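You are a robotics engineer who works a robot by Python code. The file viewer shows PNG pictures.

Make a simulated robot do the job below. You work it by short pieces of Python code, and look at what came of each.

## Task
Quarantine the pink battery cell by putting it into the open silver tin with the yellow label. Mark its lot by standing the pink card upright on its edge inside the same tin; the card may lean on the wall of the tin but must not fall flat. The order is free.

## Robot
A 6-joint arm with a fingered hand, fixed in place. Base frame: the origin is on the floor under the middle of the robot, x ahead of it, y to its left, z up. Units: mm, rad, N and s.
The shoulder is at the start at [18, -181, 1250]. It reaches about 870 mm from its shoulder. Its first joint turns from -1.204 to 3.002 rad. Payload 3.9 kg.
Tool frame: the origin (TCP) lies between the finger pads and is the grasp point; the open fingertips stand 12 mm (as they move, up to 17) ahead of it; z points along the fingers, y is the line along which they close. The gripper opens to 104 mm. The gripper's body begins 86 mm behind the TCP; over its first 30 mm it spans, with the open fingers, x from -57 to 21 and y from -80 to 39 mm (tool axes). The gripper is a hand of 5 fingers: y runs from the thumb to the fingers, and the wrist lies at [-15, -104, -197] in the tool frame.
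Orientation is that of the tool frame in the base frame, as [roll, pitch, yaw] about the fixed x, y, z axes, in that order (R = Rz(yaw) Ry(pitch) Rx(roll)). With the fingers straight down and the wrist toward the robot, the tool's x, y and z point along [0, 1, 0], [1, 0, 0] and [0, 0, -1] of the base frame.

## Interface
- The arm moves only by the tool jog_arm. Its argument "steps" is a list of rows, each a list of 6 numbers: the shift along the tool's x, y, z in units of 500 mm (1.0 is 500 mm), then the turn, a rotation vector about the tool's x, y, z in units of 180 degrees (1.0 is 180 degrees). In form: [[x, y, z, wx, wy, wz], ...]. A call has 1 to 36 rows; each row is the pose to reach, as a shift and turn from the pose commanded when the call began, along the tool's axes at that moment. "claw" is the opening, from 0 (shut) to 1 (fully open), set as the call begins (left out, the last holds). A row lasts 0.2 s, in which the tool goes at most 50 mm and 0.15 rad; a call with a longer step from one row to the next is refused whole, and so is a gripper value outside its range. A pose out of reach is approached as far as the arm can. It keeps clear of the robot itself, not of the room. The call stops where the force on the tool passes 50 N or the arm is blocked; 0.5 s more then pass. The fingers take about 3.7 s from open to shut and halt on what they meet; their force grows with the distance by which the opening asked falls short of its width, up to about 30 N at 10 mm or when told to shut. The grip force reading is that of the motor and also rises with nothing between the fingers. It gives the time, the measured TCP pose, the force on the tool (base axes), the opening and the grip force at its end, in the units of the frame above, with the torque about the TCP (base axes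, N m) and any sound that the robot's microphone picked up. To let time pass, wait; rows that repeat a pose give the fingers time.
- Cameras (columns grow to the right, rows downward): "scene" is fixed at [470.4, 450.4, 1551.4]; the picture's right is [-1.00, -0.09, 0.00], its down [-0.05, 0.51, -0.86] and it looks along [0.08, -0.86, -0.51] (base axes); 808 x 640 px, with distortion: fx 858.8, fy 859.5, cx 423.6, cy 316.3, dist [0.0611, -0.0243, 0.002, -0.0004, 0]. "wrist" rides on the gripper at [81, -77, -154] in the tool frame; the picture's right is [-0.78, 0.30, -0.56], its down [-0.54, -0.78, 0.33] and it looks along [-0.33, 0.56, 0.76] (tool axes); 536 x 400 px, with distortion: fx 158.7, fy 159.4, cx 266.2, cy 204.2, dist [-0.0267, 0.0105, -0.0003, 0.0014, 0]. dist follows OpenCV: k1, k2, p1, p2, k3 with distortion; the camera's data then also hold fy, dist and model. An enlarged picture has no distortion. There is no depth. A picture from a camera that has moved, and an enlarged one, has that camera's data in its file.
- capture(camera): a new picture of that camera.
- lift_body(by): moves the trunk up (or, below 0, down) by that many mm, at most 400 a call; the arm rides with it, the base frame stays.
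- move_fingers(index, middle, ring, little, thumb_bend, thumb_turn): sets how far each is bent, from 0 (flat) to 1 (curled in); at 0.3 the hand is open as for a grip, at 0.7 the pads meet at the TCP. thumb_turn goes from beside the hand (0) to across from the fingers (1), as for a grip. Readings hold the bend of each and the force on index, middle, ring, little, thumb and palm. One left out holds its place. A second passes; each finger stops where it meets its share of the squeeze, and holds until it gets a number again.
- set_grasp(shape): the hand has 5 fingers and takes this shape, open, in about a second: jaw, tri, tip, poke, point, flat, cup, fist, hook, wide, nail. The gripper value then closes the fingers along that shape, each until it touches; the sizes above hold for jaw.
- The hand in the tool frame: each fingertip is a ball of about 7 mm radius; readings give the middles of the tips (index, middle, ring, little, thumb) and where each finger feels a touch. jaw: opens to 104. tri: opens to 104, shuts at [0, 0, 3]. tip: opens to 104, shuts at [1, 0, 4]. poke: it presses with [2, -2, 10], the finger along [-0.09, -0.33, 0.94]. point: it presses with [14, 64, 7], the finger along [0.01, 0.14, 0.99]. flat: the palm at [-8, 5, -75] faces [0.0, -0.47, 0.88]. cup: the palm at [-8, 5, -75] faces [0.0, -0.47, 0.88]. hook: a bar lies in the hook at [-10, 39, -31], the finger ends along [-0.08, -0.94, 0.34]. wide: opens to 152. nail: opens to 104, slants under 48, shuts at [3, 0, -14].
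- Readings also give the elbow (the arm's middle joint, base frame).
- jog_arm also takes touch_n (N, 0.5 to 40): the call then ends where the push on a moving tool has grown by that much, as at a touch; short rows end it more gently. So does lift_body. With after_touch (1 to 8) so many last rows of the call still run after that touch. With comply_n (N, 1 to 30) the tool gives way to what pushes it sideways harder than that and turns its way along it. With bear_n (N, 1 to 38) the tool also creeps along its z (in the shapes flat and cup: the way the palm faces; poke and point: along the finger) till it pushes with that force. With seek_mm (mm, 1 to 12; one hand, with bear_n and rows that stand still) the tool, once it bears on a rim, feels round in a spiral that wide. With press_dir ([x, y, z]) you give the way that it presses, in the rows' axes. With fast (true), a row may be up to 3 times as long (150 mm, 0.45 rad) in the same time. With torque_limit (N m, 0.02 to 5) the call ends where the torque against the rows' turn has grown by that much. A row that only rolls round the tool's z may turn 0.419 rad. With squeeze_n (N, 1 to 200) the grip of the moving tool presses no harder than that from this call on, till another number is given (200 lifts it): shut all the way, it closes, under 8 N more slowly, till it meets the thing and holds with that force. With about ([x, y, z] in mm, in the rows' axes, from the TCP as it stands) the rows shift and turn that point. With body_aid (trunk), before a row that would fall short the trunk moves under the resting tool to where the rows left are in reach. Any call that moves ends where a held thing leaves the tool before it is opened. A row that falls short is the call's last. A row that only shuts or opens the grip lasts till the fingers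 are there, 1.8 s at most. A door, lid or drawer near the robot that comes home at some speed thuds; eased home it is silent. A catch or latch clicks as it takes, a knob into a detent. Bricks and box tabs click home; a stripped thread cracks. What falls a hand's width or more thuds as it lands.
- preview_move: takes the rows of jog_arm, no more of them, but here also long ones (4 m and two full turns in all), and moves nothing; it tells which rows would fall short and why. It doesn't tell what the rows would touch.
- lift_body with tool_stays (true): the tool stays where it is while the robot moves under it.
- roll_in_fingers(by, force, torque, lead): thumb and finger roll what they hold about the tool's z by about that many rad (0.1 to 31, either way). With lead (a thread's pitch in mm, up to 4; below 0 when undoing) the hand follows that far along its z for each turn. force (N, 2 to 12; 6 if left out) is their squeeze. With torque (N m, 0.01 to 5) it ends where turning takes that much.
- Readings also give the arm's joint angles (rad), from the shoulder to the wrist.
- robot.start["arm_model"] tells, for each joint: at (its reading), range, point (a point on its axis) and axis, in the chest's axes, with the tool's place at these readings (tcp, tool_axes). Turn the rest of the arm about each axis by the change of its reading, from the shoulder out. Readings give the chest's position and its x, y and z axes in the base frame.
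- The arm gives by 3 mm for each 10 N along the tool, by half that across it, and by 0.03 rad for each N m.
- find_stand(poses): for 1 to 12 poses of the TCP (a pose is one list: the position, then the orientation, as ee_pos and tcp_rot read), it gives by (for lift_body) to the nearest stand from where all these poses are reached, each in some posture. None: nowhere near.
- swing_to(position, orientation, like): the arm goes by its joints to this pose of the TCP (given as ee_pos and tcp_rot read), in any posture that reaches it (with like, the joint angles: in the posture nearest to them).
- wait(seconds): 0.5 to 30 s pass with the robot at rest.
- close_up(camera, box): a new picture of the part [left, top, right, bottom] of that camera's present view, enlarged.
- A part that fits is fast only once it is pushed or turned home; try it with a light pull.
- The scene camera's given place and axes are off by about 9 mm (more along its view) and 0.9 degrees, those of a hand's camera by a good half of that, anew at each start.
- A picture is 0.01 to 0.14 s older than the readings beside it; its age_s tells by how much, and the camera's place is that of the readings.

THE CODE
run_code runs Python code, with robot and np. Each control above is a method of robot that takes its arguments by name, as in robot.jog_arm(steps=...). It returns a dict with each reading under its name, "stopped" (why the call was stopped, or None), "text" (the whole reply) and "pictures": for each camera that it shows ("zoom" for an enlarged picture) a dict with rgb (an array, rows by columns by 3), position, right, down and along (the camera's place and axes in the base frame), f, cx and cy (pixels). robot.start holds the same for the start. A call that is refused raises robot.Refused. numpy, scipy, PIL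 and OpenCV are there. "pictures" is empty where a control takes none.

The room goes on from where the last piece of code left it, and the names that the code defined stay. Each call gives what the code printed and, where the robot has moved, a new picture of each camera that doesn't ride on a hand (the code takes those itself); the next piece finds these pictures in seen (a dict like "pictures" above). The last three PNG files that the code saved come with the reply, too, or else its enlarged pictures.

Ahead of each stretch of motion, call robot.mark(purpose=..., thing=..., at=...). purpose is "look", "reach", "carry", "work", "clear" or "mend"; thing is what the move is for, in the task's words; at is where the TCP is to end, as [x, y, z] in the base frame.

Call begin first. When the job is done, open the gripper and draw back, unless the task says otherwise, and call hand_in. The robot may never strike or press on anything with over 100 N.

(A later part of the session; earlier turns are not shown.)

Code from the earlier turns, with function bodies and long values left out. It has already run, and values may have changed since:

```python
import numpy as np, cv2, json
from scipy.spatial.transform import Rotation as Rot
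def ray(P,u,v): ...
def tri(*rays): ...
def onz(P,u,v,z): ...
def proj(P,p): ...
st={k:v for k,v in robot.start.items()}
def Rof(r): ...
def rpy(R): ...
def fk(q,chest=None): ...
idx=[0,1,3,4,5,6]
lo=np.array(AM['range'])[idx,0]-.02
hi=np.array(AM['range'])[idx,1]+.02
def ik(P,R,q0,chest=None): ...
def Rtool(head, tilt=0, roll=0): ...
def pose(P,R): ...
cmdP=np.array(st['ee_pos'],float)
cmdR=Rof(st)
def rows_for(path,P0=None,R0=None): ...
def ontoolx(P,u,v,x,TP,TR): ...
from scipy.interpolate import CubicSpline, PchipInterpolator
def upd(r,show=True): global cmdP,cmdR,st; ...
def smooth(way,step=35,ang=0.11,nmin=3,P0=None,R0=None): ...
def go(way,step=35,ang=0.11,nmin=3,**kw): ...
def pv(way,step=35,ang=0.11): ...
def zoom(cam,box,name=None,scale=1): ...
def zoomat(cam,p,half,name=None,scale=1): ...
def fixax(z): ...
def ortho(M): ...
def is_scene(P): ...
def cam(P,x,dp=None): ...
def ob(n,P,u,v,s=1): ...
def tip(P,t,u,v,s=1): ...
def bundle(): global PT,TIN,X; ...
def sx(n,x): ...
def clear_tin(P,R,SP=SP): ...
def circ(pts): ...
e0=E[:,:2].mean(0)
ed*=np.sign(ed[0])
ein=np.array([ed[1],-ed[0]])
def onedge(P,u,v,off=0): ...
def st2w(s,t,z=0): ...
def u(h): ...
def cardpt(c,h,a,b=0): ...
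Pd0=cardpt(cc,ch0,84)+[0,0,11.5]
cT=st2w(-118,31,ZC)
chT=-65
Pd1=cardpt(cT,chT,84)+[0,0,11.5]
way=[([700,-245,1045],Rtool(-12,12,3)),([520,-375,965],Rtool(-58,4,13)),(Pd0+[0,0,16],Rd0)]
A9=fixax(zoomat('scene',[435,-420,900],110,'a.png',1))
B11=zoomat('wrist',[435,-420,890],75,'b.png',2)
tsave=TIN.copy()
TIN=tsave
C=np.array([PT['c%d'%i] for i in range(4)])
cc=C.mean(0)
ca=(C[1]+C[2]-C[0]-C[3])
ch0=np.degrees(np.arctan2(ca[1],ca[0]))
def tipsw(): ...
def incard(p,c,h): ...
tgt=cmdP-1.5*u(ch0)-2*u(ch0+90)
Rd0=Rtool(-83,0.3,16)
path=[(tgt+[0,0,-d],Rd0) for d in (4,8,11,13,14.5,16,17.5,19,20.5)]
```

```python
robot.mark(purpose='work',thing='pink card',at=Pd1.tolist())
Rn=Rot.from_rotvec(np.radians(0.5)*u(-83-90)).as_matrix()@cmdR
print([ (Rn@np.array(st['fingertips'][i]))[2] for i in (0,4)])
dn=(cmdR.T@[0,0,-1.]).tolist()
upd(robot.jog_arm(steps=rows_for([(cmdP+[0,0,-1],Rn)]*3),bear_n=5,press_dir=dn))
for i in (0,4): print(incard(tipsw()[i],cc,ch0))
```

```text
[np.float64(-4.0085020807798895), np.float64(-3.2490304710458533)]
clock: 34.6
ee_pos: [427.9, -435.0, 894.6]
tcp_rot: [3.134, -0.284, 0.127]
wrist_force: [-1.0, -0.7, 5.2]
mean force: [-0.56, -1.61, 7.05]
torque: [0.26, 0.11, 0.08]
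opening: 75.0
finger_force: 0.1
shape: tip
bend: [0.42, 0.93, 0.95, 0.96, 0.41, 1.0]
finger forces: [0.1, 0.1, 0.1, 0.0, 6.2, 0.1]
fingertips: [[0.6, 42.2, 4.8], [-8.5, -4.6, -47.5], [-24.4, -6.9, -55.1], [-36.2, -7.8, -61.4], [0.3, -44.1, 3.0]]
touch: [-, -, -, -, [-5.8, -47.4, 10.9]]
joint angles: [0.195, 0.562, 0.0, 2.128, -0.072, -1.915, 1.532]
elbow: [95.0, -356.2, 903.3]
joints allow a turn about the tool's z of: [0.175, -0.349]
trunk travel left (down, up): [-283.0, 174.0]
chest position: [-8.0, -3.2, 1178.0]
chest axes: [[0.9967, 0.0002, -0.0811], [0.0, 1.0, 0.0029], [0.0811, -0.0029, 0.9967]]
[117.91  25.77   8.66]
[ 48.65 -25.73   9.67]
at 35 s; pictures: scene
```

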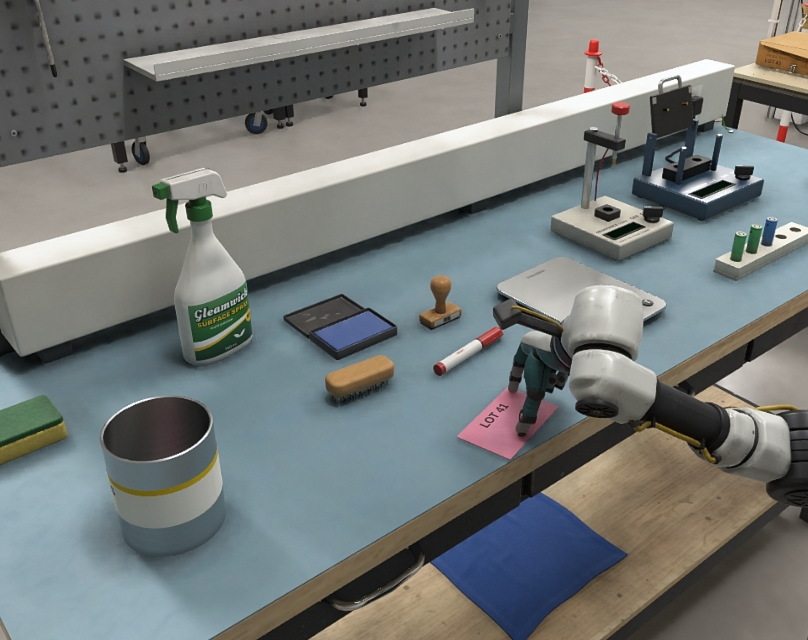

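```python
Rd0=Rtool(-86.5,0.3,15)
mid_tool=np.array([0.3,0.3,2.05])
midw=cardpt(cc,ch0,68.5)+[0,0,7.6]
Pc=midw-Rd0@mid_tool
robot.mark(purpose='reach',thing='pink card',at=Pc.tolist())
path=[(cmdP+[0,0,4],cmdR)]+smooth([(Pc+[0,0,4.5],Rd0)],step=8,P0=cmdP+[0,0,4])
print(robot.preview_move(steps=rows_for(path))['text'][:200])
upd(robot.jog_arm(steps=rows_for(path[:1])),False)
upd(robot.jog_arm(steps=rows_for(smooth([(Pc+[0,0,3],Rd0)],step=6)),claw=1.0))
for i in (0,4): print(incard(tipsw()[i],cc,ch0))
A10=fixax(zoomat('scene',[435,-420,900],110,'a.png',1))
B12=zoomat('wrist',[440,-410,890],85,'b.png',2)
```

```text
every row is in reach
fingertips at the last pose, as now bent (base frame): [[439.0, -463.0, 889.0], [414.0, -417.0, 936.0], [396.0, -415.0, 939.0], [384.0, -415.0, 942.0], [433.0, -377.0, 889.0]]
clock: 36.6
ee_pos: [434.7, -421.8, 893.5]
tcp_rot: [3.133, -0.267, 0.065]
wrist_force: [0.1, -0.7, 0.1]
torque: [0.0, 0.02, 0.0]
opening: 104.2
finger_force: 0.1
shape: tip
bend: [0.3, 0.93, 0.95, 0.96, 0.3, 0.97]
finger forces: [0.0, 0.1, 0.1, 0.0, 0.0, 0.0]
fingertips: [[0.7, 57.7, 1.8], [-8.5, -4.6, -47.5], [-24.4, -6.9, -55.1], [-36.2, -7.8, -61.4], [-0.5, -60.1, 2.0]]
joint angles: [0.286, 0.412, 0.0, 2.065, -0.246, -1.965, 1.44]
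elbow: [121.5, -313.6, 884.6]
joints allow a turn about the tool's z of: [0.0, -0.698]
trunk travel left (down, up): [-283.0, 174.0]
chest position: [-7.5, -3.1, 1178.6]
chest axes: [[0.9966, 0.0002, -0.0822], [0.0, 1.0, 0.0028], [0.0822, -0.0027, 0.9966]]
[118.11  30.91  10.62]
[ 19.41 -33.39   9.13]
at 37 s; pictures: scene, a.png, b.png
```

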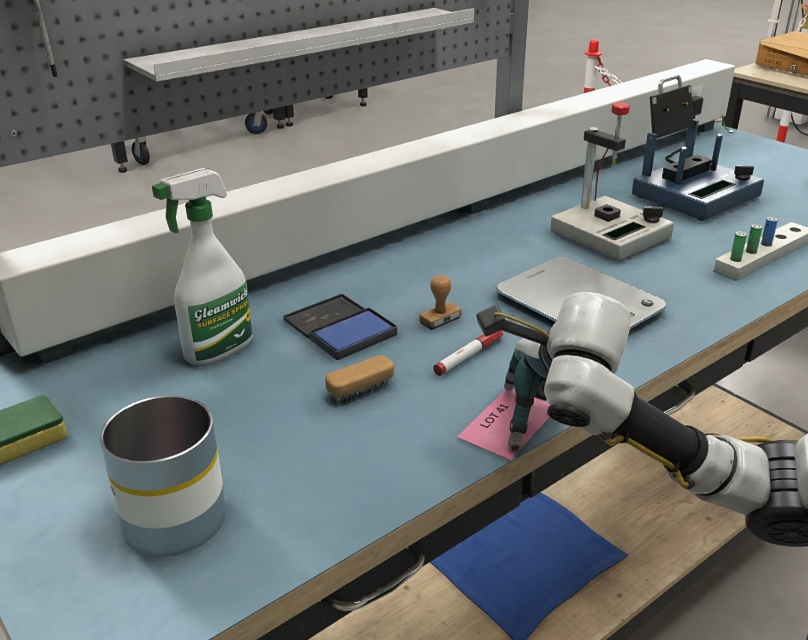

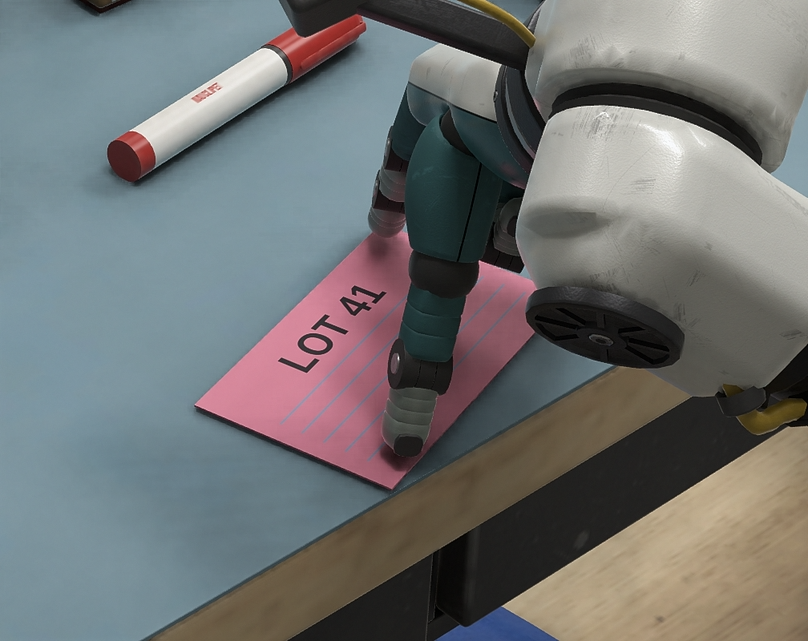

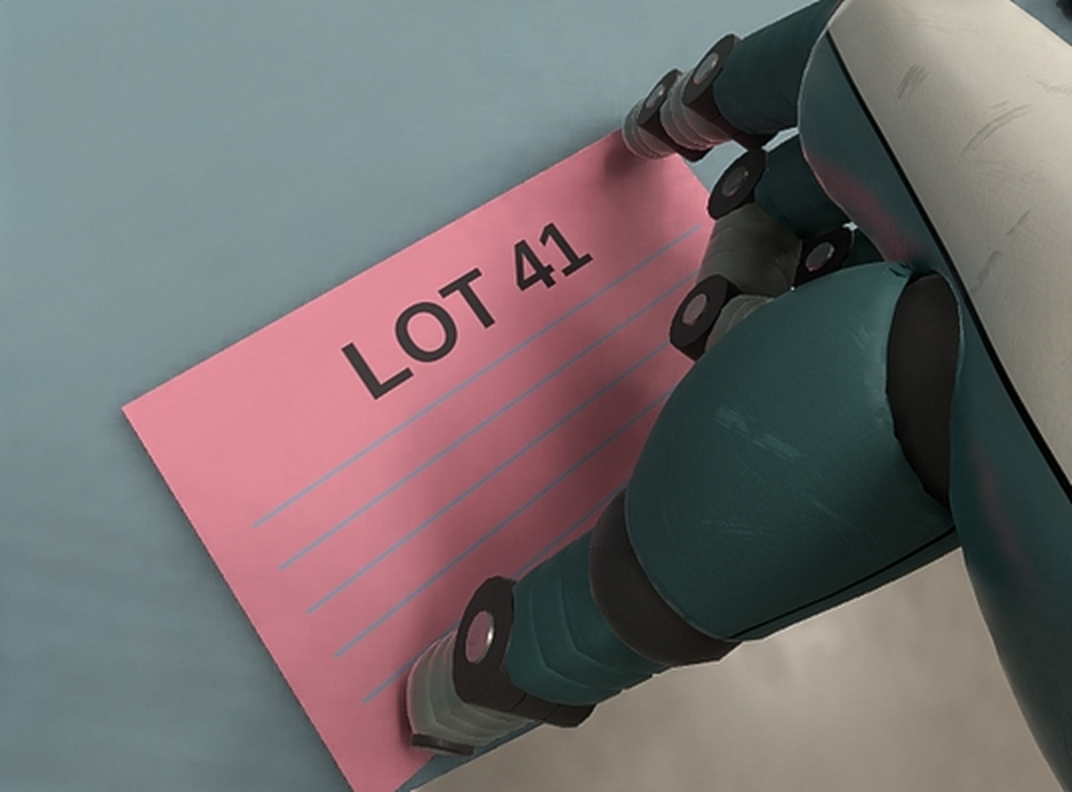

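```python
Rn=Rot.from_rotvec(np.radians(-1.1)*u(-86.5-90)).as_matrix()@cmdR
dn=(cmdR.T@[0,0,-1.]).tolist()
p=cmdP+1.2*u(ch0+90)
robot.mark(purpose='work',thing='pink card',at=(p+[0,0,-2.5]).tolist())
upd(robot.jog_arm(steps=rows_for([(p,Rn)]*3),bear_n=5,press_dir=dn))
for i in (0,4): print(incard(tipsw()[i],cc,ch0))
```

```text
clock: 37.5
ee_pos: [436.0, -421.7, 890.3]
tcp_rot: [-3.135, -0.267, 0.061]
wrist_force: [0.8, 0.3, 4.1]
mean force: [0.05, 0.1, 1.5]
torque: [-0.05, 0.03, -0.01]
opening: 104.2
finger_force: 0.1
shape: tip
bend: [0.3, 0.93, 0.95, 0.96, 0.3, 0.97]
finger forces: [2.5, 0.1, 0.1, 0.1, 1.6, 0.0]
fingertips: [[0.1, 59.0, 1.1], [-8.5, -4.6, -47.5], [-24.4, -6.9, -55.1], [-36.2, -7.8, -61.4], [0.6, -59.3, 2.2]]
touch: [[-1.4, 59.2, 6.9], -, -, -, [-1.1, -58.8, 8.1]]
joint angles: [0.281, 0.422, 0.0, 2.059, -0.22, -1.96, 1.459]
elbow: [122.0, -317.2, 883.0]
joints allow a turn about the tool's z of: [0.0, -0.698]
trunk travel left (down, up): [-283.0, 174.0]
chest position: [-7.9, -3.4, 1177.8]
chest axes: [[0.9967, 0.0002, -0.0816], [0.0, 1.0, 0.0026], [0.0816, -0.0025, 0.9967]]
[118.88  32.05   7.08]
[ 18.75 -30.95   6.9 ]
at 38 s; pictures: scene
```

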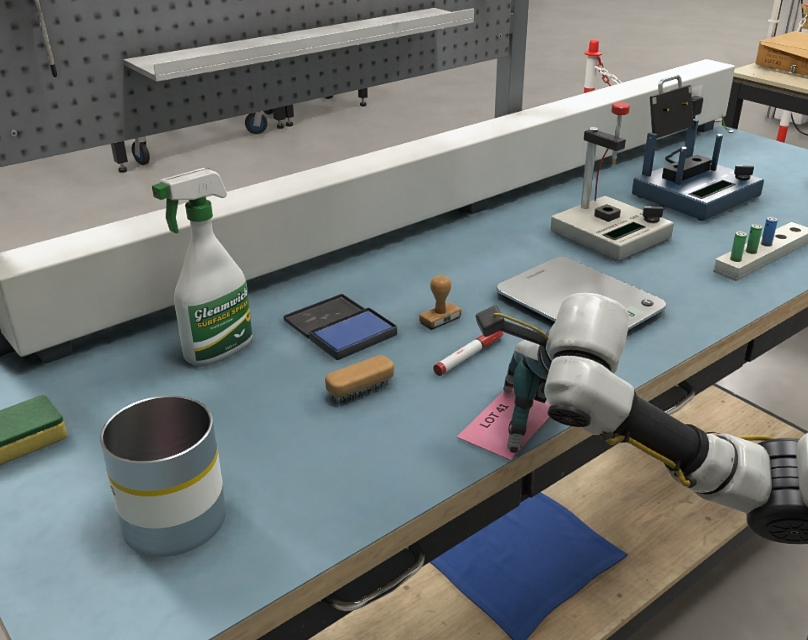

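```python
PA,RA=cmdP.copy(),cmdR.copy()
def dragpose(f):
    ang=(chT-ch0)*f
    c=cc+(np.r_[cT[:2],cc[2]]-cc)*f**2.2
    Rz=Rot.from_euler('z',ang,degrees=True).as_matrix()
    return c+Rz@(PA-cc),Rz@RA@Rot.from_euler('y',-10*f,degrees=True).as_matrix()
print(robot.preview_move(steps=rows_for([dragpose(f) for f in np.linspace(.1,1,10)]))['text'][:150])
robot.mark(purpose='work',thing='pink card',at=dragpose(1)[0].tolist())
path=[dragpose(f) for f in (.02,.06,.11,.17,.23,.29,.35,.41,.47,.52,.55)]
upd(robot.jog_arm(steps=rows_for(path),bear_n=5,press_dir=(cmdR.T@[0,0,-1.]).tolist()))
A11=fixax(zoomat('scene',[435,-420,890],110,'a.png',1))
B13=zoomat('wrist',[440,-410,890],85,'b.png',2)
```

```text
every row is in reach
fingertips at the last pose, as now bent (base frame): [[483.0, -426.0, 885.0], [423.0, -404.0, 934.0], [412.0, -417.0, 940.0], 
clock: 40.3
ee_pos: [436.6, -417.2, 889.6]
tcp_rot: [-3.135, -0.17, 0.579]
wrist_force: [-1.1, 0.1, 4.8]
torque: [-0.11, -0.03, -0.03]
opening: 98.0
finger_force: 0.1
shape: tip
bend: [0.3, 0.93, 0.95, 0.96, 0.34, 0.96]
finger forces: [3.7, 0.1, 0.0, 0.1, 1.7, 0.1]
fingertips: [[0.1, 59.0, 1.1], [-8.5, -4.6, -47.5], [-24.4, -6.9, -55.1], [-36.2, -7.8, -61.4], [-0.1, -58.8, 1.6]]
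touch: [[-2.1, 58.5, 7.0], -, -, -, [-0.1, -59.1, 7.9]]
joint angles: [0.133, 0.707, 0.0, 2.18, 0.209, -1.758, 1.269]
elbow: [74.8, -394.4, 927.3]
joints allow a turn about the tool's z of: [0.349, -0.175]
trunk travel left (down, up): [-283.0, 174.0]
chest position: [-8.1, -3.2, 1177.7]
chest axes: [[0.9967, 0.0003, -0.0811], [0.0, 1.0, 0.0031], [0.0811, -0.0031, 0.9967]]
at 40 s; pictures: scene, a.png, b.png
```

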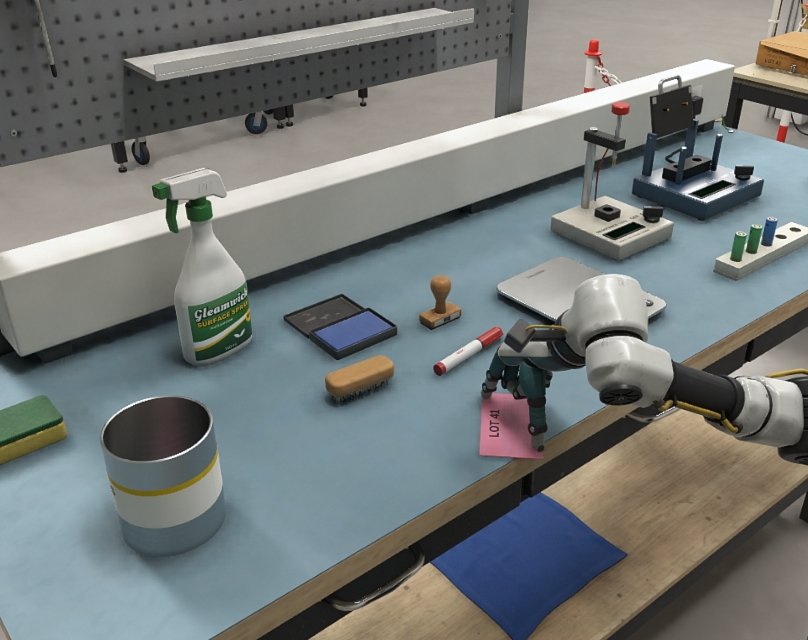

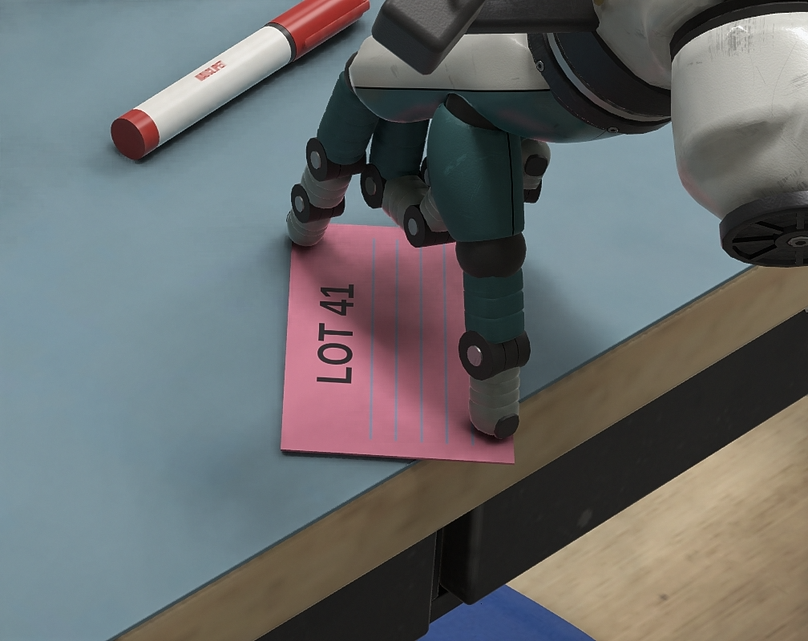

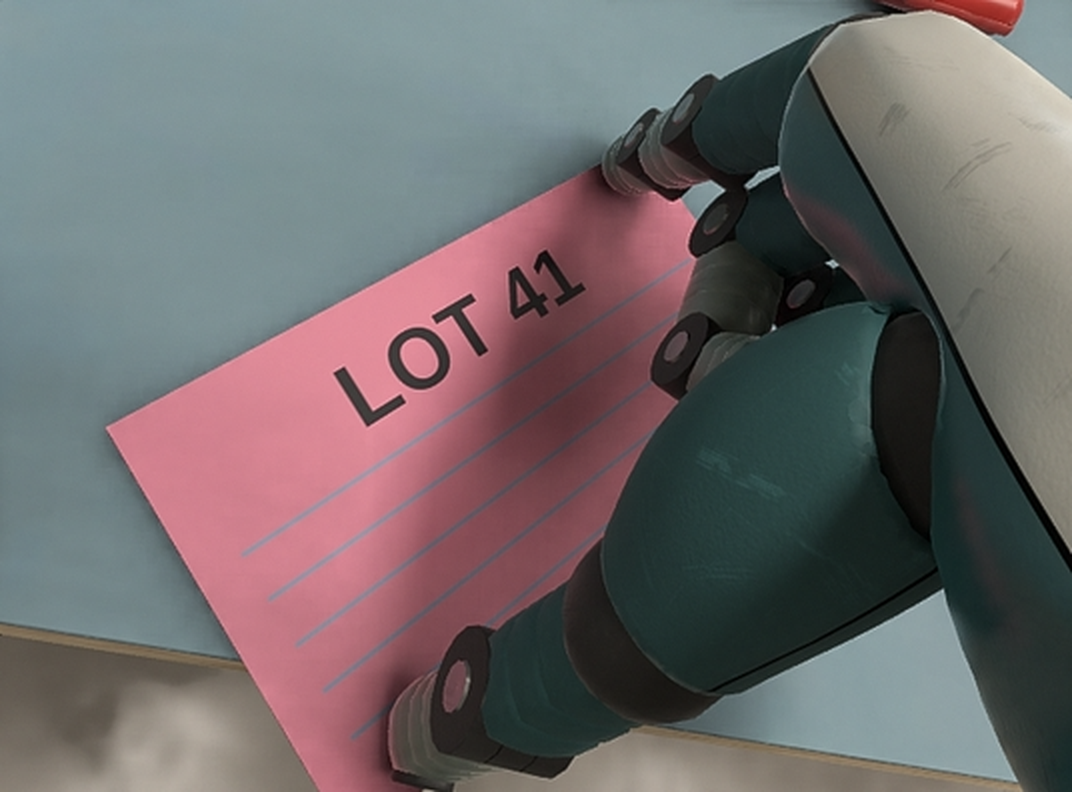

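```python
Q=cam(A11,X);k0=onz(Q,281,449,cc[2]);k3=onz(Q,515,461,cc[2]);print(k0,k3,np.linalg.norm(k0-k3),np.degrees(np.arctan2(*(k0-k3)[1::-1]))-90)
Pe,Re=dragpose(1)
for h,s in ((-65,-118),(-58,-118),(-72,-118)):
    c=st2w(s,31,881.2);G=c-u(h)*51
    Rg=Rtool(h,88)
    w=[(Pe,Re),(Pe+[0,0,25],Re),(G-u(h)*25+[0,0,45],Rtool((h-32)/2,40,2)),(G-u(h)*35+[0,0,3],Rtool(h,82)),(G,Rg),(G+[0,0,40],Rg)]
    path=smooth(w,step=50,ang=.14)
    print(h,s,len(path),robot.preview_move(steps=rows_for(path))['text'][:330])
```

```text
[ 473.29 -347.46  881.81] [ 397.29 -348.86  881.81] 76.00455305122422 -88.94874576949958
-65 -118 19 would fall short: row 9, 10, 11, 12, 13, 14, 15, 16, 17, 18, 19 (row 9: the arm would meet the robot's body; short by 7.0 mm and 0.052 rad; another posture of the arm reaches the last pose; with body_aid the robot looks for a place from which the rows are in reach)
fingertips at the last pose, as now bent (base frame): [[412.0, 
-58 -118 18 would fall short: row 9, 10, 11, 12, 13, 14, 15, 16, 17, 18 (row 9: the arm would meet the robot's body; short by 11.0 mm and 0.087 rad; another posture of the arm reaches the last pose; with body_aid the robot looks for a place from which the rows are in reach)
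fingertips at the last pose, as now bent (base frame): [[407.0, -34
-72 -118 19 would fall short: row 9, 10, 11, 12, 13, 14, 15, 16, 17, 18, 19 (row 9: the arm would meet the robot's body; short by 9.0 mm and 0.07 rad; another posture of the arm reaches the last pose; with body_aid the robot looks for a place from which the rows are in reach)
fingertips at the last pose, as now bent (base frame): [[417.0, -
at 40 s; pictures: scene
```

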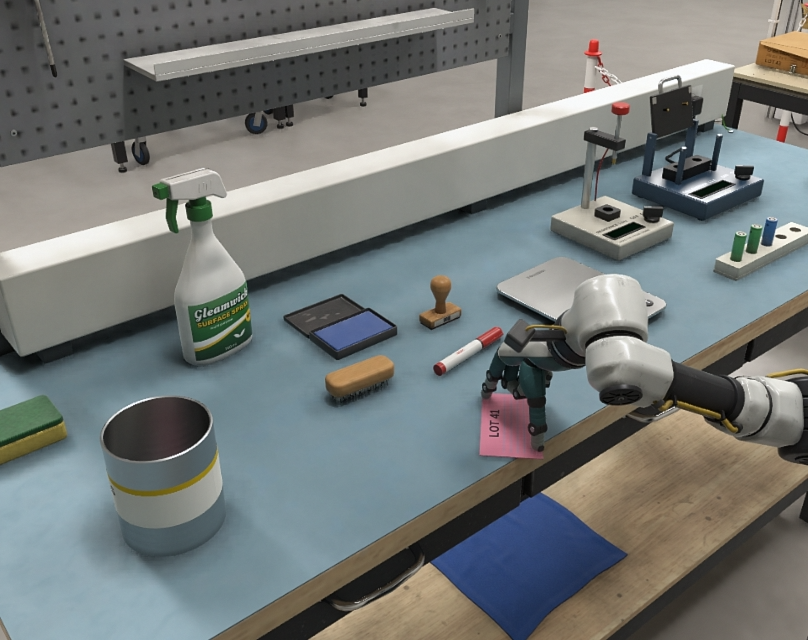

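```python
def trace(path,q=None,show=True):
    q=st['joint angles'] if q is None else q;out=[]
    for i,(P,R) in enumerate(path):
        q,e=ik(P,R,q);pts=fk(q)[2];out.append(q)
        if show: print(i+1,P,q,round(e),pts[3],pts[5])
    return out
h=-65;c=st2w(-118,31,881.2);G=c-u(h)*51;Rg=Rtool(h,88)
w=[(Pe,Re),(Pe+[0,0,25],Re),(G-u(h)*25+[0,0,45],Rtool((h-32)/2,40,2)),(G-u(h)*35+[0,0,3],Rtool(h,82)),(G,Rg),(G+[0,0,40],Rg)]
trace(smooth(w,step=50,ang=.14))
rng=np.random.default_rng(0);sols=[]
for k in range(40):
    q=np.zeros(7);q[idx]=rng.uniform(lo,hi);q,e=ik(G,Rg,q)
    if e<1 and all(np.abs(q-s).max()>.05 for s in sols): sols.append(q);print(q,fk(q)[2][3])
```

```text
1 [ 436.02 -413.    889.6 ] [ 0.12  0.72  0.    2.18  0.23 -1.73  1.24] 0 [  70.37 -401.12  927.6 ] [ 337.73 -356.38 1082.35]
2 [ 434.97 -405.33  889.65] [ 0.1   0.75  0.    2.2   0.28 -1.69  1.18] 0 [  64.92 -407.88  932.85] [ 333.93 -355.99 1082.97]
3 [ 434.   -398.26  889.83] [ 0.07  0.81  0.    2.22  0.35 -1.63  1.12] 0 [  56.99 -422.29  945.94] [ 330.43 -358.97 1084.12]
4 [ 433.6  -395.31  890.22] [ 0.03  0.91  0.    2.23  0.45 -1.53  1.07] 0 [  48.32 -443.39  969.19] [ 328.84 -366.28 1085.67]
5 [ 433.31 -394.65  916.78] [ 0.03  0.98  0.    2.29  0.48 -1.55  1.13] 0 [  50.7  -458.03  989.39] [ 323.64 -360.19 1108.63]
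6 [ 429.3  -386.05  920.58] [ 0.06  0.73  0.    2.33  0.17 -1.65  0.98] 0 [  55.42 -403.74  927.9 ] [ 305.82 -329.7  1098.33]
7 [ 422.05 -370.48  923.21] [ 0.08  0.43  0.    2.36 -0.17 -1.65  0.77] 0 [  60.45 -321.88  874.82] [ 287.18 -292.96 1083.9 ]
8 [ 413.47 -352.09  924.89] [ 0.06  0.15  0.    2.37 -0.49 -1.51  0.6 ] 0 [  53.57 -233.06  847.63] [ 269.85 -254.49 1065.84]
9 [ 405.52 -335.01  925.81] [-0.   -0.09  0.    2.35 -0.75 -1.27  0.54] 0 [  32.88 -154.14  844.35] [ 255.93 -218.79 1044.7 ]
10 [ 400.1  -323.4   926.17] [-0.08 -0.24  0.    2.31 -0.98 -1.02  0.64] 0 [   6.45 -104.91  853.28] [ 247.45 -190.32 1021.06]
11 [ 398.34 -319.61  925.43] [-0.15 -0.26  0.    2.23 -1.22 -0.86  0.87] 0 [-15.41 -96.16 857.87] [ 246.57 -170.95  995.32]
12 [ 397.23 -317.24  920.65] [-0.2  -0.23  0.    2.13 -1.49 -0.82  1.17] 0 [ -31.73 -107.53  857.67] [ 249.72 -155.02  964.66]
13 [ 396.31 -315.25  912.83] [-0.23 -0.18  0.    2.02 -1.74 -0.87  1.44] 0 [ -39.77 -123.73  855.87] [ 255.35 -142.47  930.05]
14 [ 395.58 -313.69  903.53] [-0.22 -0.14  0.    1.91 -1.93 -0.96  1.66] 0 [ -39.1  -137.94  853.39] [ 263.4  -133.57  893.52]
15 [ 395.07 -312.61  894.31] [-0.2  -0.1   0.    1.78 -2.08 -1.09  1.81] 0 [ -31.03 -149.74  850.33] [ 273.71 -128.47  857.12]
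16 [ 394.81 -312.05  886.73] [-0.15 -0.07  0.    1.65 -2.19 -1.23  1.92] 0 [ -17.04 -160.16  847.13] [ 286.14 -127.31  822.89]
17 [ 405.93 -335.89  881.68] [-0.08  0.04  0.    1.49 -2.22 -1.35  2.02] 0 [   7.12 -194.53  843.97] [ 306.23 -157.38  791.07]
18 [ 409.57 -343.71  897.43] [-0.07  0.07  0.    1.51 -2.21 -1.34  2.  ] 0 [  10.74 -205.16  844.27] [ 311.22 -168.08  799.95]
19 [ 409.57 -343.71  921.2 ] [-0.07  0.07  0.    1.6  -2.19 -1.3   1.94] 0 [   8.36 -206.02  844.47] [ 311.22 -168.08  823.73]
[-0.06  0.07  0.    1.45 -2.22 -1.37  2.04] [  13.42 -204.51  844.08]
[-0.08 -0.18  0.    1.78  0.74  1.16 -1.32] [   6.34 -124.84  849.07]
at 40 s; pictures: none, as the robot has not moved
```

```python
def jpath(qs,n):
    qs=np.array(qs);d=np.r_[0,np.cumsum(np.linalg.norm(np.diff(qs,axis=0),axis=1))];f=PchipInterpolator(d,qs)
    return [f(x) for x in np.linspace(0,d[-1],n+1)[1:]]
def desc(R):
    y=R[:,1];z=R[:,2];return 'tilt %.0f zhead %.0f xz %.2f'%(np.degrees(np.arccos(-z[2])),np.degrees(np.arctan2(z[1],z[0])),R[2,0])
PB,RB=cmdP.copy(),cmdR.copy();chB=-89.0;cB=(k0+k3)/2+u(chB)*63.5
print((cB[:2]-e0)@ed,(cB[:2]-e0)@ein)
def drag2(f,h,s,t=30):
    c=cB+(st2w(s,t,cB[2])-cB)*f**1.3;Rz=Rot.from_euler('z',(h-chB)*f,degrees=True).as_matrix()
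    return c+Rz@(PB-cB),Rz@RB@Rot.from_euler('y',-6*f,degrees=True).as_matrix()
for h,s in ((-60,-145),(-62,-160)):
    Pe,Re=drag2(1,h,s);c=st2w(s,30,881.2);G=c-u(h)*51;Rg=Rtool(h,88)
    qa,e=ik(Pe+[0,0,25],Re,st['joint angles']);qb,e2=ik(G-u(h)*35,Rg,sols[0]);print(h,s,qa,e,qb,e2)
    js=jpath([qa,qb],14);path=[fk(q)[:2] for q in js]
    for P,R in path: print(round((P[:2]-e0)@ed),round((P[:2]-e0)@ein),round(P[2]),desc(R))
    full=[drag2(.5,h,s),(Pe,Re),(Pe+[0,0,25],Re)]+path+[(G,Rg),(G+[0,0,40],Rg)]
    print(robot.preview_move(steps=rows_for(full))['text'][:250])
```

```text
-129.57449513255833 50.11997303451992
-60 -145 [-0.12  1.3   0.    2.28  0.65 -1.35  1.25] 15.470175793528817 [-0.22  0.08  0.    1.6  -2.25 -1.33  2.11] 3.0748050273888266e-13
-145 69 913 tilt 7 zhead -17 xz 0.04
-159 95 915 tilt 14 zhead -28 xz 0.06
-176 113 915 tilt 21 zhead -35 xz 0.09
-193 124 916 tilt 28 zhead -41 xz 0.11
-210 128 916 tilt 35 zhead -46 xz 0.14
-224 125 915 tilt 41 zhead -51 xz 0.15
-234 117 914 tilt 48 zhead -56 xz 0.17
-239 102 912 tilt 54 zhead -59 xz 0.17
-237 84 909 tilt 60 zhead -62 xz 0.17
-228 62 906 tilt 67 zhead -64 xz 0.16
-212 37 902 tilt 73 zhead -65 xz 0.13
-189 9 897 tilt 78 zhead -64 xz 0.10
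-159 -21 890 tilt 83 zhead -63 xz 0.05
-123 -53 881 tilt 88 zhead -60 xz 0.00
would fall short: row 2, 3, 4 (row 2: the arm can't take that pose from this posture; short by 10.0 mm and 0.175 rad; another posture of the arm reaches the last pose; with body_aid the robot looks for a place from which the rows are in reach)
finger
-62 -160 [-0.12  1.29  0.    2.28  0.64 -1.41  1.27] 23.707719939366843 [-0.23  0.09  0.    1.6  -2.22 -1.36  2.09] 2.402708266388271e-13
-155 70 912 tilt 6 zhead -30 xz 0.02
-169 94 913 tilt 13 zhead -34 xz 0.04
-185 112 914 tilt 20 zhead -39 xz 0.07
-203 122 914 tilt 27 zhead -44 xz 0.10
-219 126 914 tilt 34 zhead -49 xz 0.13
-233 123 913 tilt 41 zhead -54 xz 0.15
-243 114 912 tilt 47 zhead -58 xz 0.16
-248 100 910 tilt 54 zhead -62 xz 0.17
-246 82 908 tilt 60 zhead -64 xz 0.17
-238 60 905 tilt 66 zhead -66 xz 0.15
-222 35 902 tilt 72 zhead -67 xz 0.13
-200 8 896 tilt 78 zhead -66 xz 0.10
-170 -21 890 tilt 83 zhead -65 xz 0.05
-135 -52 881 tilt 88 zhead -62 xz 0.00
would fall short: row 2, 3, 4 (row 2: the arm can't take that pose from this posture; short by 19.0 mm and 0.227 rad; another posture of the arm reaches the last pose; with body_aid the robot looks for a place from which the rows are in reach)
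finger
at 40 s; pictures: scene
```

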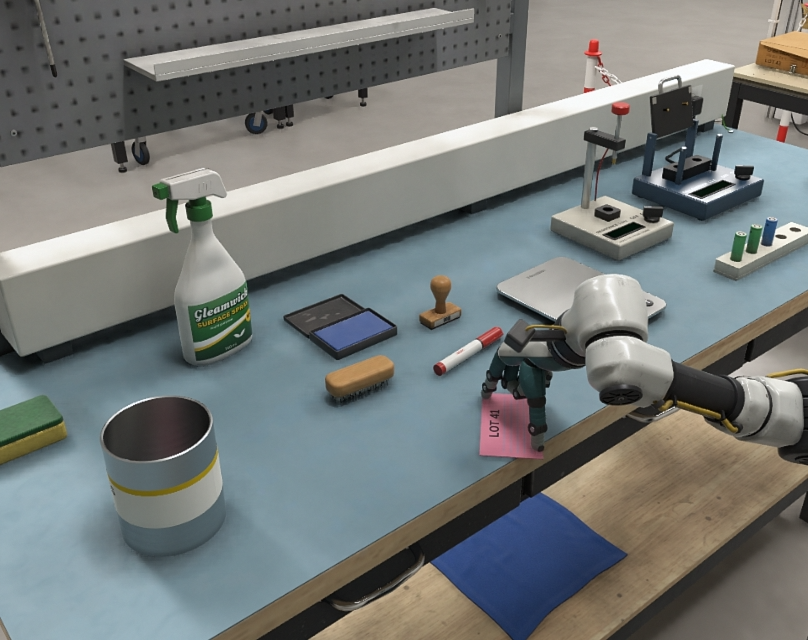

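```python
def drag2(f,h,s,t=30,dr=-12):
    c=cB+(st2w(s,t,cB[2])-cB)*f**1.3;Rz=Rot.from_euler('z',(h-chB)*f,degrees=True).as_matrix()
    return c+Rz@(PB-cB),Rz@RB@Rot.from_euler('y',dr*f,degrees=True).as_matrix()
for h,s,dr in ((-65,-130,-8),(-65,-130,-12),(-65,-140,-12),(-68,-140,-10),(-62,-130,-12)):
    Pe,Re=drag2(1,h,s,dr=dr);c=st2w(s,30,881.2);G=c-u(h)*51;Rg=Rtool(h,88)
    qa,e=ik(Pe+[0,0,20],Re,st['joint angles']);qb,e2=ik(G-u(h)*35,Rg,sols[0]);print(h,s,dr,qa,round(e),qb,round(e2))
    w=[drag2(.5,h,s,dr=dr),(Pe,Re),(Pe+[0,0,20],Re),(st2w(s-35,70,935),Rtool(-42,28,4)),(st2w(s-55,45,935),Rtool(-55,55,7)),(st2w(s-30,-25,925),Rtool(-60,80,5)),(G-u(h)*38+[0,0,20],Rg),(G-u(h)*35,Rg),(G,Rg),(G+[0,0,40],Rg)]
    path=smooth(w,step=50,ang=.14);qs=np.array(trace(path,show=False));print(len(path),qs[:,1])
    print(robot.preview_move(steps=rows_for(path))['text'][:150])
```

```text
-65 -130 -8 [ 0.03  1.    0.    2.27  0.51 -1.58  1.09] 0 [-0.13  0.01  0.    1.52 -2.28 -1.38  2.04] 0
20 [ 0.73  0.78  0.84  0.9   1.03  1.2   1.18  1.18  1.09  0.79  0.67  0.58  0.51  0.4   0.29  0.15 -0.    0.06  0.09  0.09]
would fall short: row 6, 7, 8, 9, 17 (row 6: the arm can't take that pose from this posture; short by 9.0 mm and 0.07 rad; another posture of the arm 
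-65 -130 -12 [ 0.15  0.78  0.    2.24  0.35 -1.76  0.88] 0 [-0.13  0.01  0.    1.52 -2.28 -1.38  2.04] 0
20 [0.72 0.73 0.74 0.74 0.8  0.95 1.18 1.18 1.18 0.81 0.68 0.59 0.51 0.41 0.3  0.16 0.   0.06 0.09 0.09]
would fall short: row 7, 8, 9, 17 (row 7: the arm can't take that pose from this posture; short by 11.0 mm and 0.07 rad; another posture of the arm re
-65 -140 -12 [ 0.07  0.93  0.    2.27  0.44 -1.68  0.99] 0 [-0.15  0.02  0.    1.54 -2.26 -1.38  2.04] 0
20 [0.72 0.75 0.8  0.85 0.96 1.2  1.18 1.17 1.18 0.99 0.78 0.66 0.57 0.45 0.33 0.18 0.02 0.08 0.11 0.12]
would fall short: row 6, 7, 8, 9, 10, 11 (row 6: the arm can't take that pose from this posture; short by 8.0 mm and 0.052 rad; another posture of the
-68 -140 -10 [ 0.04  0.96  0.    2.28  0.46 -1.66  1.08] 0 [-0.11  0.    0.    1.5  -2.26 -1.42  2.01] 0
20 [ 0.73  0.76  0.83  0.89  1.09  1.18  1.17  1.18  1.19  0.87  0.72  0.63  0.52  0.4   0.29  0.12 -0.    0.06  0.09  0.09]
would fall short: row 6, 7, 8, 9, 10, 17 (row 6: the arm can't take that pose from this posture; short by 17.0 mm and 0.122 rad; another posture of th
-62 -130 -12 [ 0.11  0.85  0.    2.25  0.42 -1.7   0.89] 0 [-0.17  0.03  0.    1.55 -2.28 -1.35  2.08] 0
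21 [0.72 0.74 0.77 0.78 0.82 0.92 1.19 1.18 1.18 1.06 0.79 0.67 0.59 0.51 0.42 0.31 0.18 0.02 0.09 0.11 0.12]
would fall short: row 7, 8, 9, 10 (row 7: the arm can't take that pose from this posture; short by 5.0 mm and 0.035 rad; another posture of the arm re
at 40 s; pictures: scene
```

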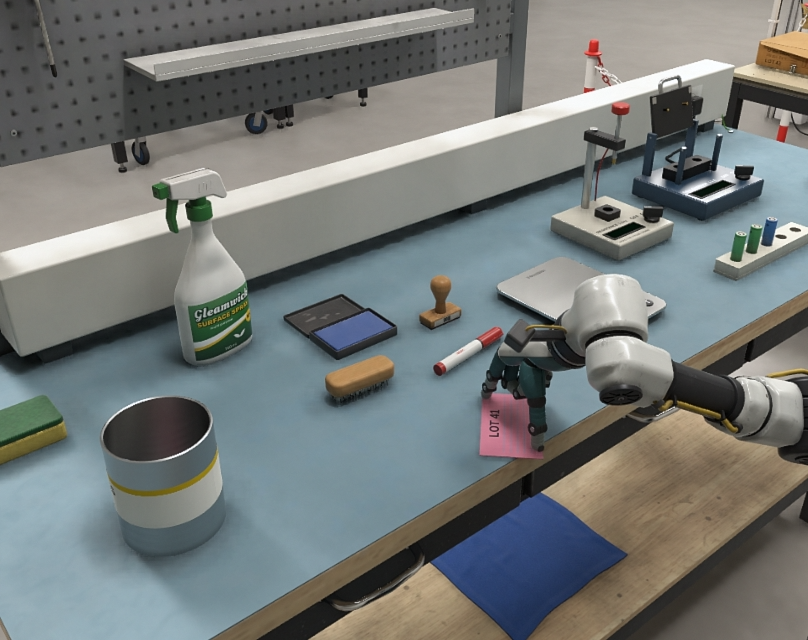

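```python
for i in (0,4): print(incard(tipsw()[i],cB,chB))
h,s,dr=-62,-138,-13
Pe,Re=drag2(1,h,s,dr=dr);c=st2w(s,30,881.2);G=c-u(h)*51;Rg=Rtool(h,88)
w=[drag2(.5,h,s,dr=dr),(Pe,Re),(Pe+[0,0,20],Re),(st2w(s-10,15,930),Rtool(-45,25,0)),(st2w(s-25,-5,930),Rtool(-55,52,0)),(st2w(s-15,-40,915),Rtool(-60,78,0)),(G-u(h)*35,Rg),(G,Rg),(G+[0,0,40],Rg)]
path=smooth(w,step=50,ang=.14);qs=np.array(trace(path,show=False));print(len(path),qs[:,1])
t=robot.preview_move(steps=rows_for(path))['text'];print(t[:150])
if t.startswith('every'):
    robot.mark(purpose='work',thing='pink card',at=Pe.tolist())
    path=[drag2(f,h,s,dr=dr) for f in (.04,.12,.22,.32,.42,.52,.62,.72,.82,.9,.96,1)]
    upd(robot.jog_arm(steps=rows_for(path),bear_n=5,press_dir=(cmdR.T@[0,0,-1.]).tolist()))
    A12=fixax(zoomat('scene',[425,-400,890],110,'a.png',1))
    B14=zoomat('wrist',[420,-395,885],90,'b.png',2)
```

```text
[118.8   31.81   6.34]
[ 19.22 -31.12   6.58]
20 [0.72 0.75 0.79 0.83 0.88 0.87 0.75 0.6  0.45 0.31 0.23 0.18 0.17 0.16 0.15 0.13 0.06 0.1  0.13 0.14]
every row is in reach
fingertips at the last pose, as now bent (base frame): [[395.0, -360.0, 979.0], [363.0, -319.0, 918.0], [345.0, -319.0, 915.0], 
clock: 43.3
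ee_pos: [418.4, -406.4, 891.0]
tcp_rot: [-3.131, 0.05, 1.049]
wrist_force: [1.0, -1.0, 5.7]
torque: [-0.01, -0.04, -0.03]
opening: 86.8
finger_force: 0.0
shape: tip
bend: [0.32, 0.93, 0.95, 0.96, 0.38, 0.97]
finger forces: [3.3, 0.0, 0.1, 0.0, 2.6, 0.0]
fingertips: [[-0.3, 58.4, 2.4], [-8.5, -4.6, -47.5], [-24.4, -6.9, -55.1], [-36.2, -7.8, -61.4], [0.1, -56.9, 1.4]]
touch: [[0.4, 59.2, 8.0], -, -, -, [3.9, -60.4, 8.7]]
joint angles: [0.045, 0.866, 0.0, 2.253, 0.393, -1.646, 0.913]
elbow: [54.9, -433.5, 959.7]
joints allow a turn about the tool's z of: [0.524, -0.175]
trunk travel left (down, up): [-283.0, 174.0]
chest position: [-8.1, -3.2, 1177.7]
chest axes: [[0.9967, 0.0002, -0.0811], [0.0, 1.0, 0.0031], [0.0811, -0.0031, 0.9967]]
at 44 s; pictures: scene, a.png, b.png
```

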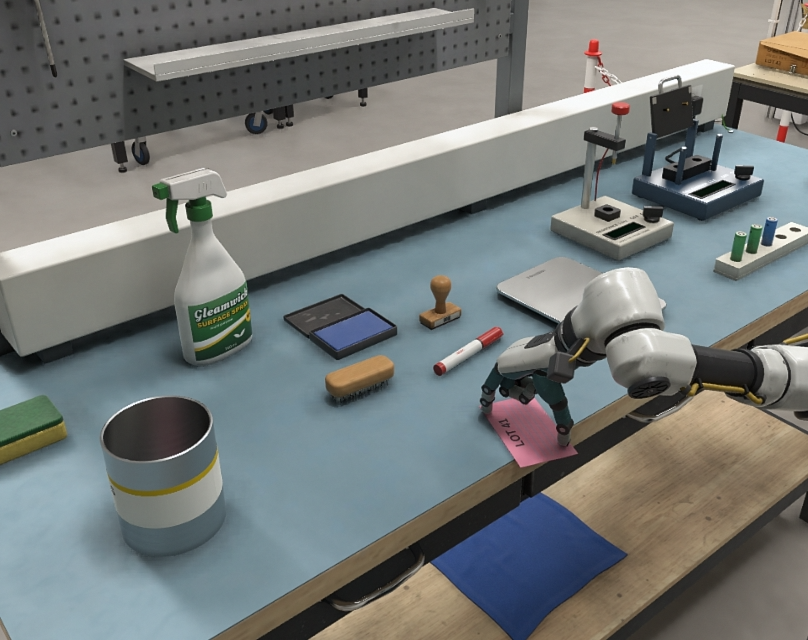

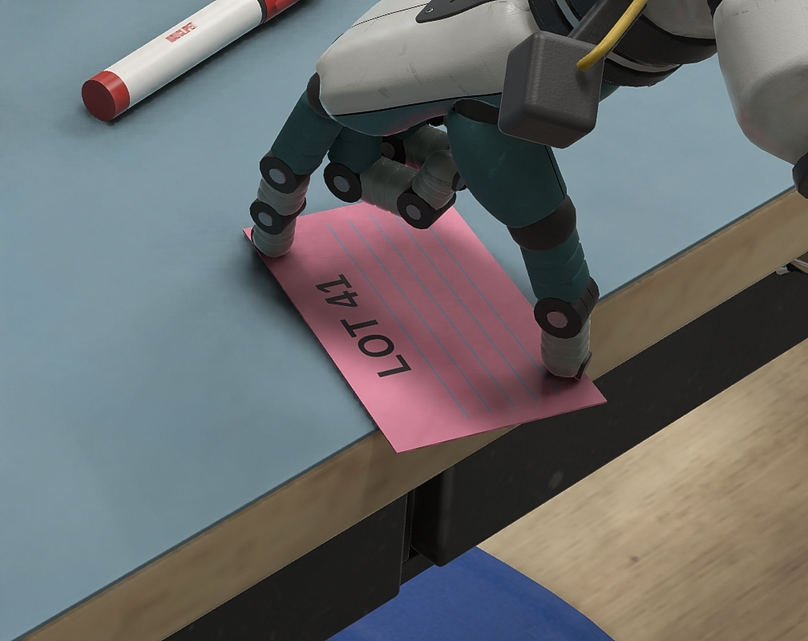

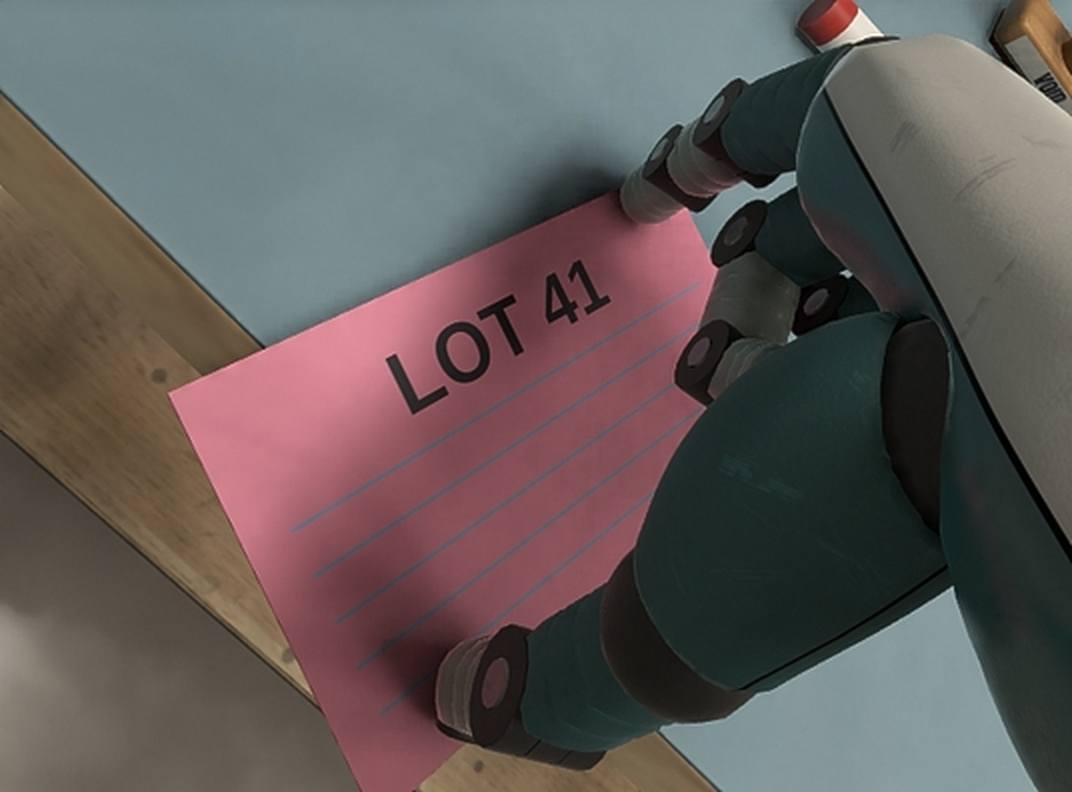

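```python
Q=cam(A12,X);k0=onz(Q,397,452,cc[2]);k3=onz(Q,607,401,cc[2]);k1=onz(Q,243,229,cc[2])
print(k0,k3,k1,np.linalg.norm(k0-k3),np.linalg.norm(k0-k1),np.degrees(np.arctan2(*(k1-k0)[1::-1])))
print(tri(ray(Q,397,452),ray(cam(B14,X),167/2,393/2)))
ZT=880.6
E=np.array([onz(Q,*p,ZT) for p in [(10,640),(795,186)]]+[onz(cam(B14,X),p[0]/2,p[1]/2,ZT) for p in [(0,88),(722,790)]]);print((E[:,:2]-e0)@ein)
print([((k[:2]-e0)@ein) for k in (k0,k3,(k3+k1)/2)])
```

```text
[ 426.03 -331.65  881.81] [ 357.45 -363.68  881.81] [ 480.24 -445.73  881.81] 75.68789694709278 126.30574991594402 -64.58361052685011
(array([ 424.63, -328.77,  883.66]), [1.5981421124560167, 1.5981421124561872])
[-0.13 -0.73 -0.97 -0.98]
[np.float64(-13.92358160485812), np.float64(-39.55919105341648), np.float64(32.82040913782756)]
at 44 s; pictures: none, as the robot has not moved
```

```python
out=np.r_[-ein,0]*7+np.r_[-ed,0]*2
Rn=Rot.from_rotvec(np.radians(-0.8)*u(-30-90)).as_matrix()@cmdR
robot.mark(purpose='work',thing='pink card',at=(cmdP+out).tolist())
upd(robot.jog_arm(steps=rows_for([(cmdP+out*f,Rn) for f in (.2,.5,.8,1)]),bear_n=4,press_dir=(cmdR.T@[0,0,-1.]).tolist()))
Rn=Rot.from_rotvec(np.radians(-2)*u(-30-90)).as_matrix()@cmdR
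robot.mark(purpose='clear',thing='pink card',at=(cmdP+[0,0,26]).tolist())
p=cmdP.copy()
upd(robot.jog_arm(steps=rows_for([(p+[0,0,1.5],Rot.from_rotvec(np.radians(-1.2)*u(-120)).as_matrix()@cmdR),(p+[0,0,3.5],Rn),(p+[0,0,8],Rn),(p+[0,0,17],cmdR),(p+[0,0,26],Rtool(-32,3,-3))])))
A13=fixax(zoomat('scene',[425,-400,890],110,'a.png',1))
B15=zoomat('wrist',[410,-380,885],90,'b.png',2)
```

```text
clock: 45.3
ee_pos: [413.1, -401.4, 894.2]
tcp_rot: [-3.128, 0.053, 1.05]
wrist_force: [1.6, -1.2, 4.7]
torque: [-0.12, -0.2, 0.0]
opening: 86.3
finger_force: 0.0
shape: tip
bend: [0.36, 0.93, 0.95, 0.96, 0.38, 0.98]
finger forces: [4.4, 0.0, 0.0, 0.1, 0.2, 0.1]
fingertips: [[0.0, 50.1, 3.5], [-8.5, -4.6, -47.5], [-24.4, -6.9, -55.1], [-36.2, -7.8, -61.4], [0.4, -56.0, 1.2]]
touch: [[1.7, 54.7, 10.1], -, -, -, [0.9, -55.7, 8.8]]
joint angles: [0.026, 0.894, 0.0, 2.281, 0.408, -1.651, 0.944]
elbow: [49.5, -440.3, 966.0]
joints allow a turn about the tool's z of: [0.524, 0.0]
trunk travel left (down, up): [-283.0, 174.0]
chest position: [-7.9, -3.1, 1177.7]
chest axes: [[0.9967, 0.0003, -0.0814], [0.0, 1.0, 0.0031], [0.0814, -0.0031, 0.9967]]
clock: 47.6
ee_pos: [413.6, -401.7, 916.6]
tcp_rot: [3.099, 0.054, 1.013]
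wrist_force: [-0.5, 0.4, 0.1]
torque: [-0.01, 0.0, 0.01]
opening: 94.4
finger_force: 0.0
shape: tip
bend: [0.33, 0.93, 0.95, 0.96, 0.34, 0.97]
finger forces: [0.0, 0.0, 0.1, 0.1, 0.0, 0.0]
fingertips: [[-0.2, 53.8, 3.6], [-8.5, -4.6, -47.5], [-24.4, -6.9, -55.1], [-36.2, -7.8, -61.4], [0.6, -60.2, 1.1]]
joint angles: [0.047, 0.899, 0.0, 2.33, 0.368, -1.702, 0.983]
elbow: [56.9, -436.5, 968.7]
joints allow a turn about the tool's z of: [0.349, 0.0]
trunk travel left (down, up): [-283.0, 174.0]
chest position: [-7.2, -3.7, 1178.5]
chest axes: [[0.9967, 0.0003, -0.0817], [0.0, 1.0, 0.0034], [0.0817, -0.0033, 0.9966]]
at 48 s; pictures: scene, a.png, b.png
```

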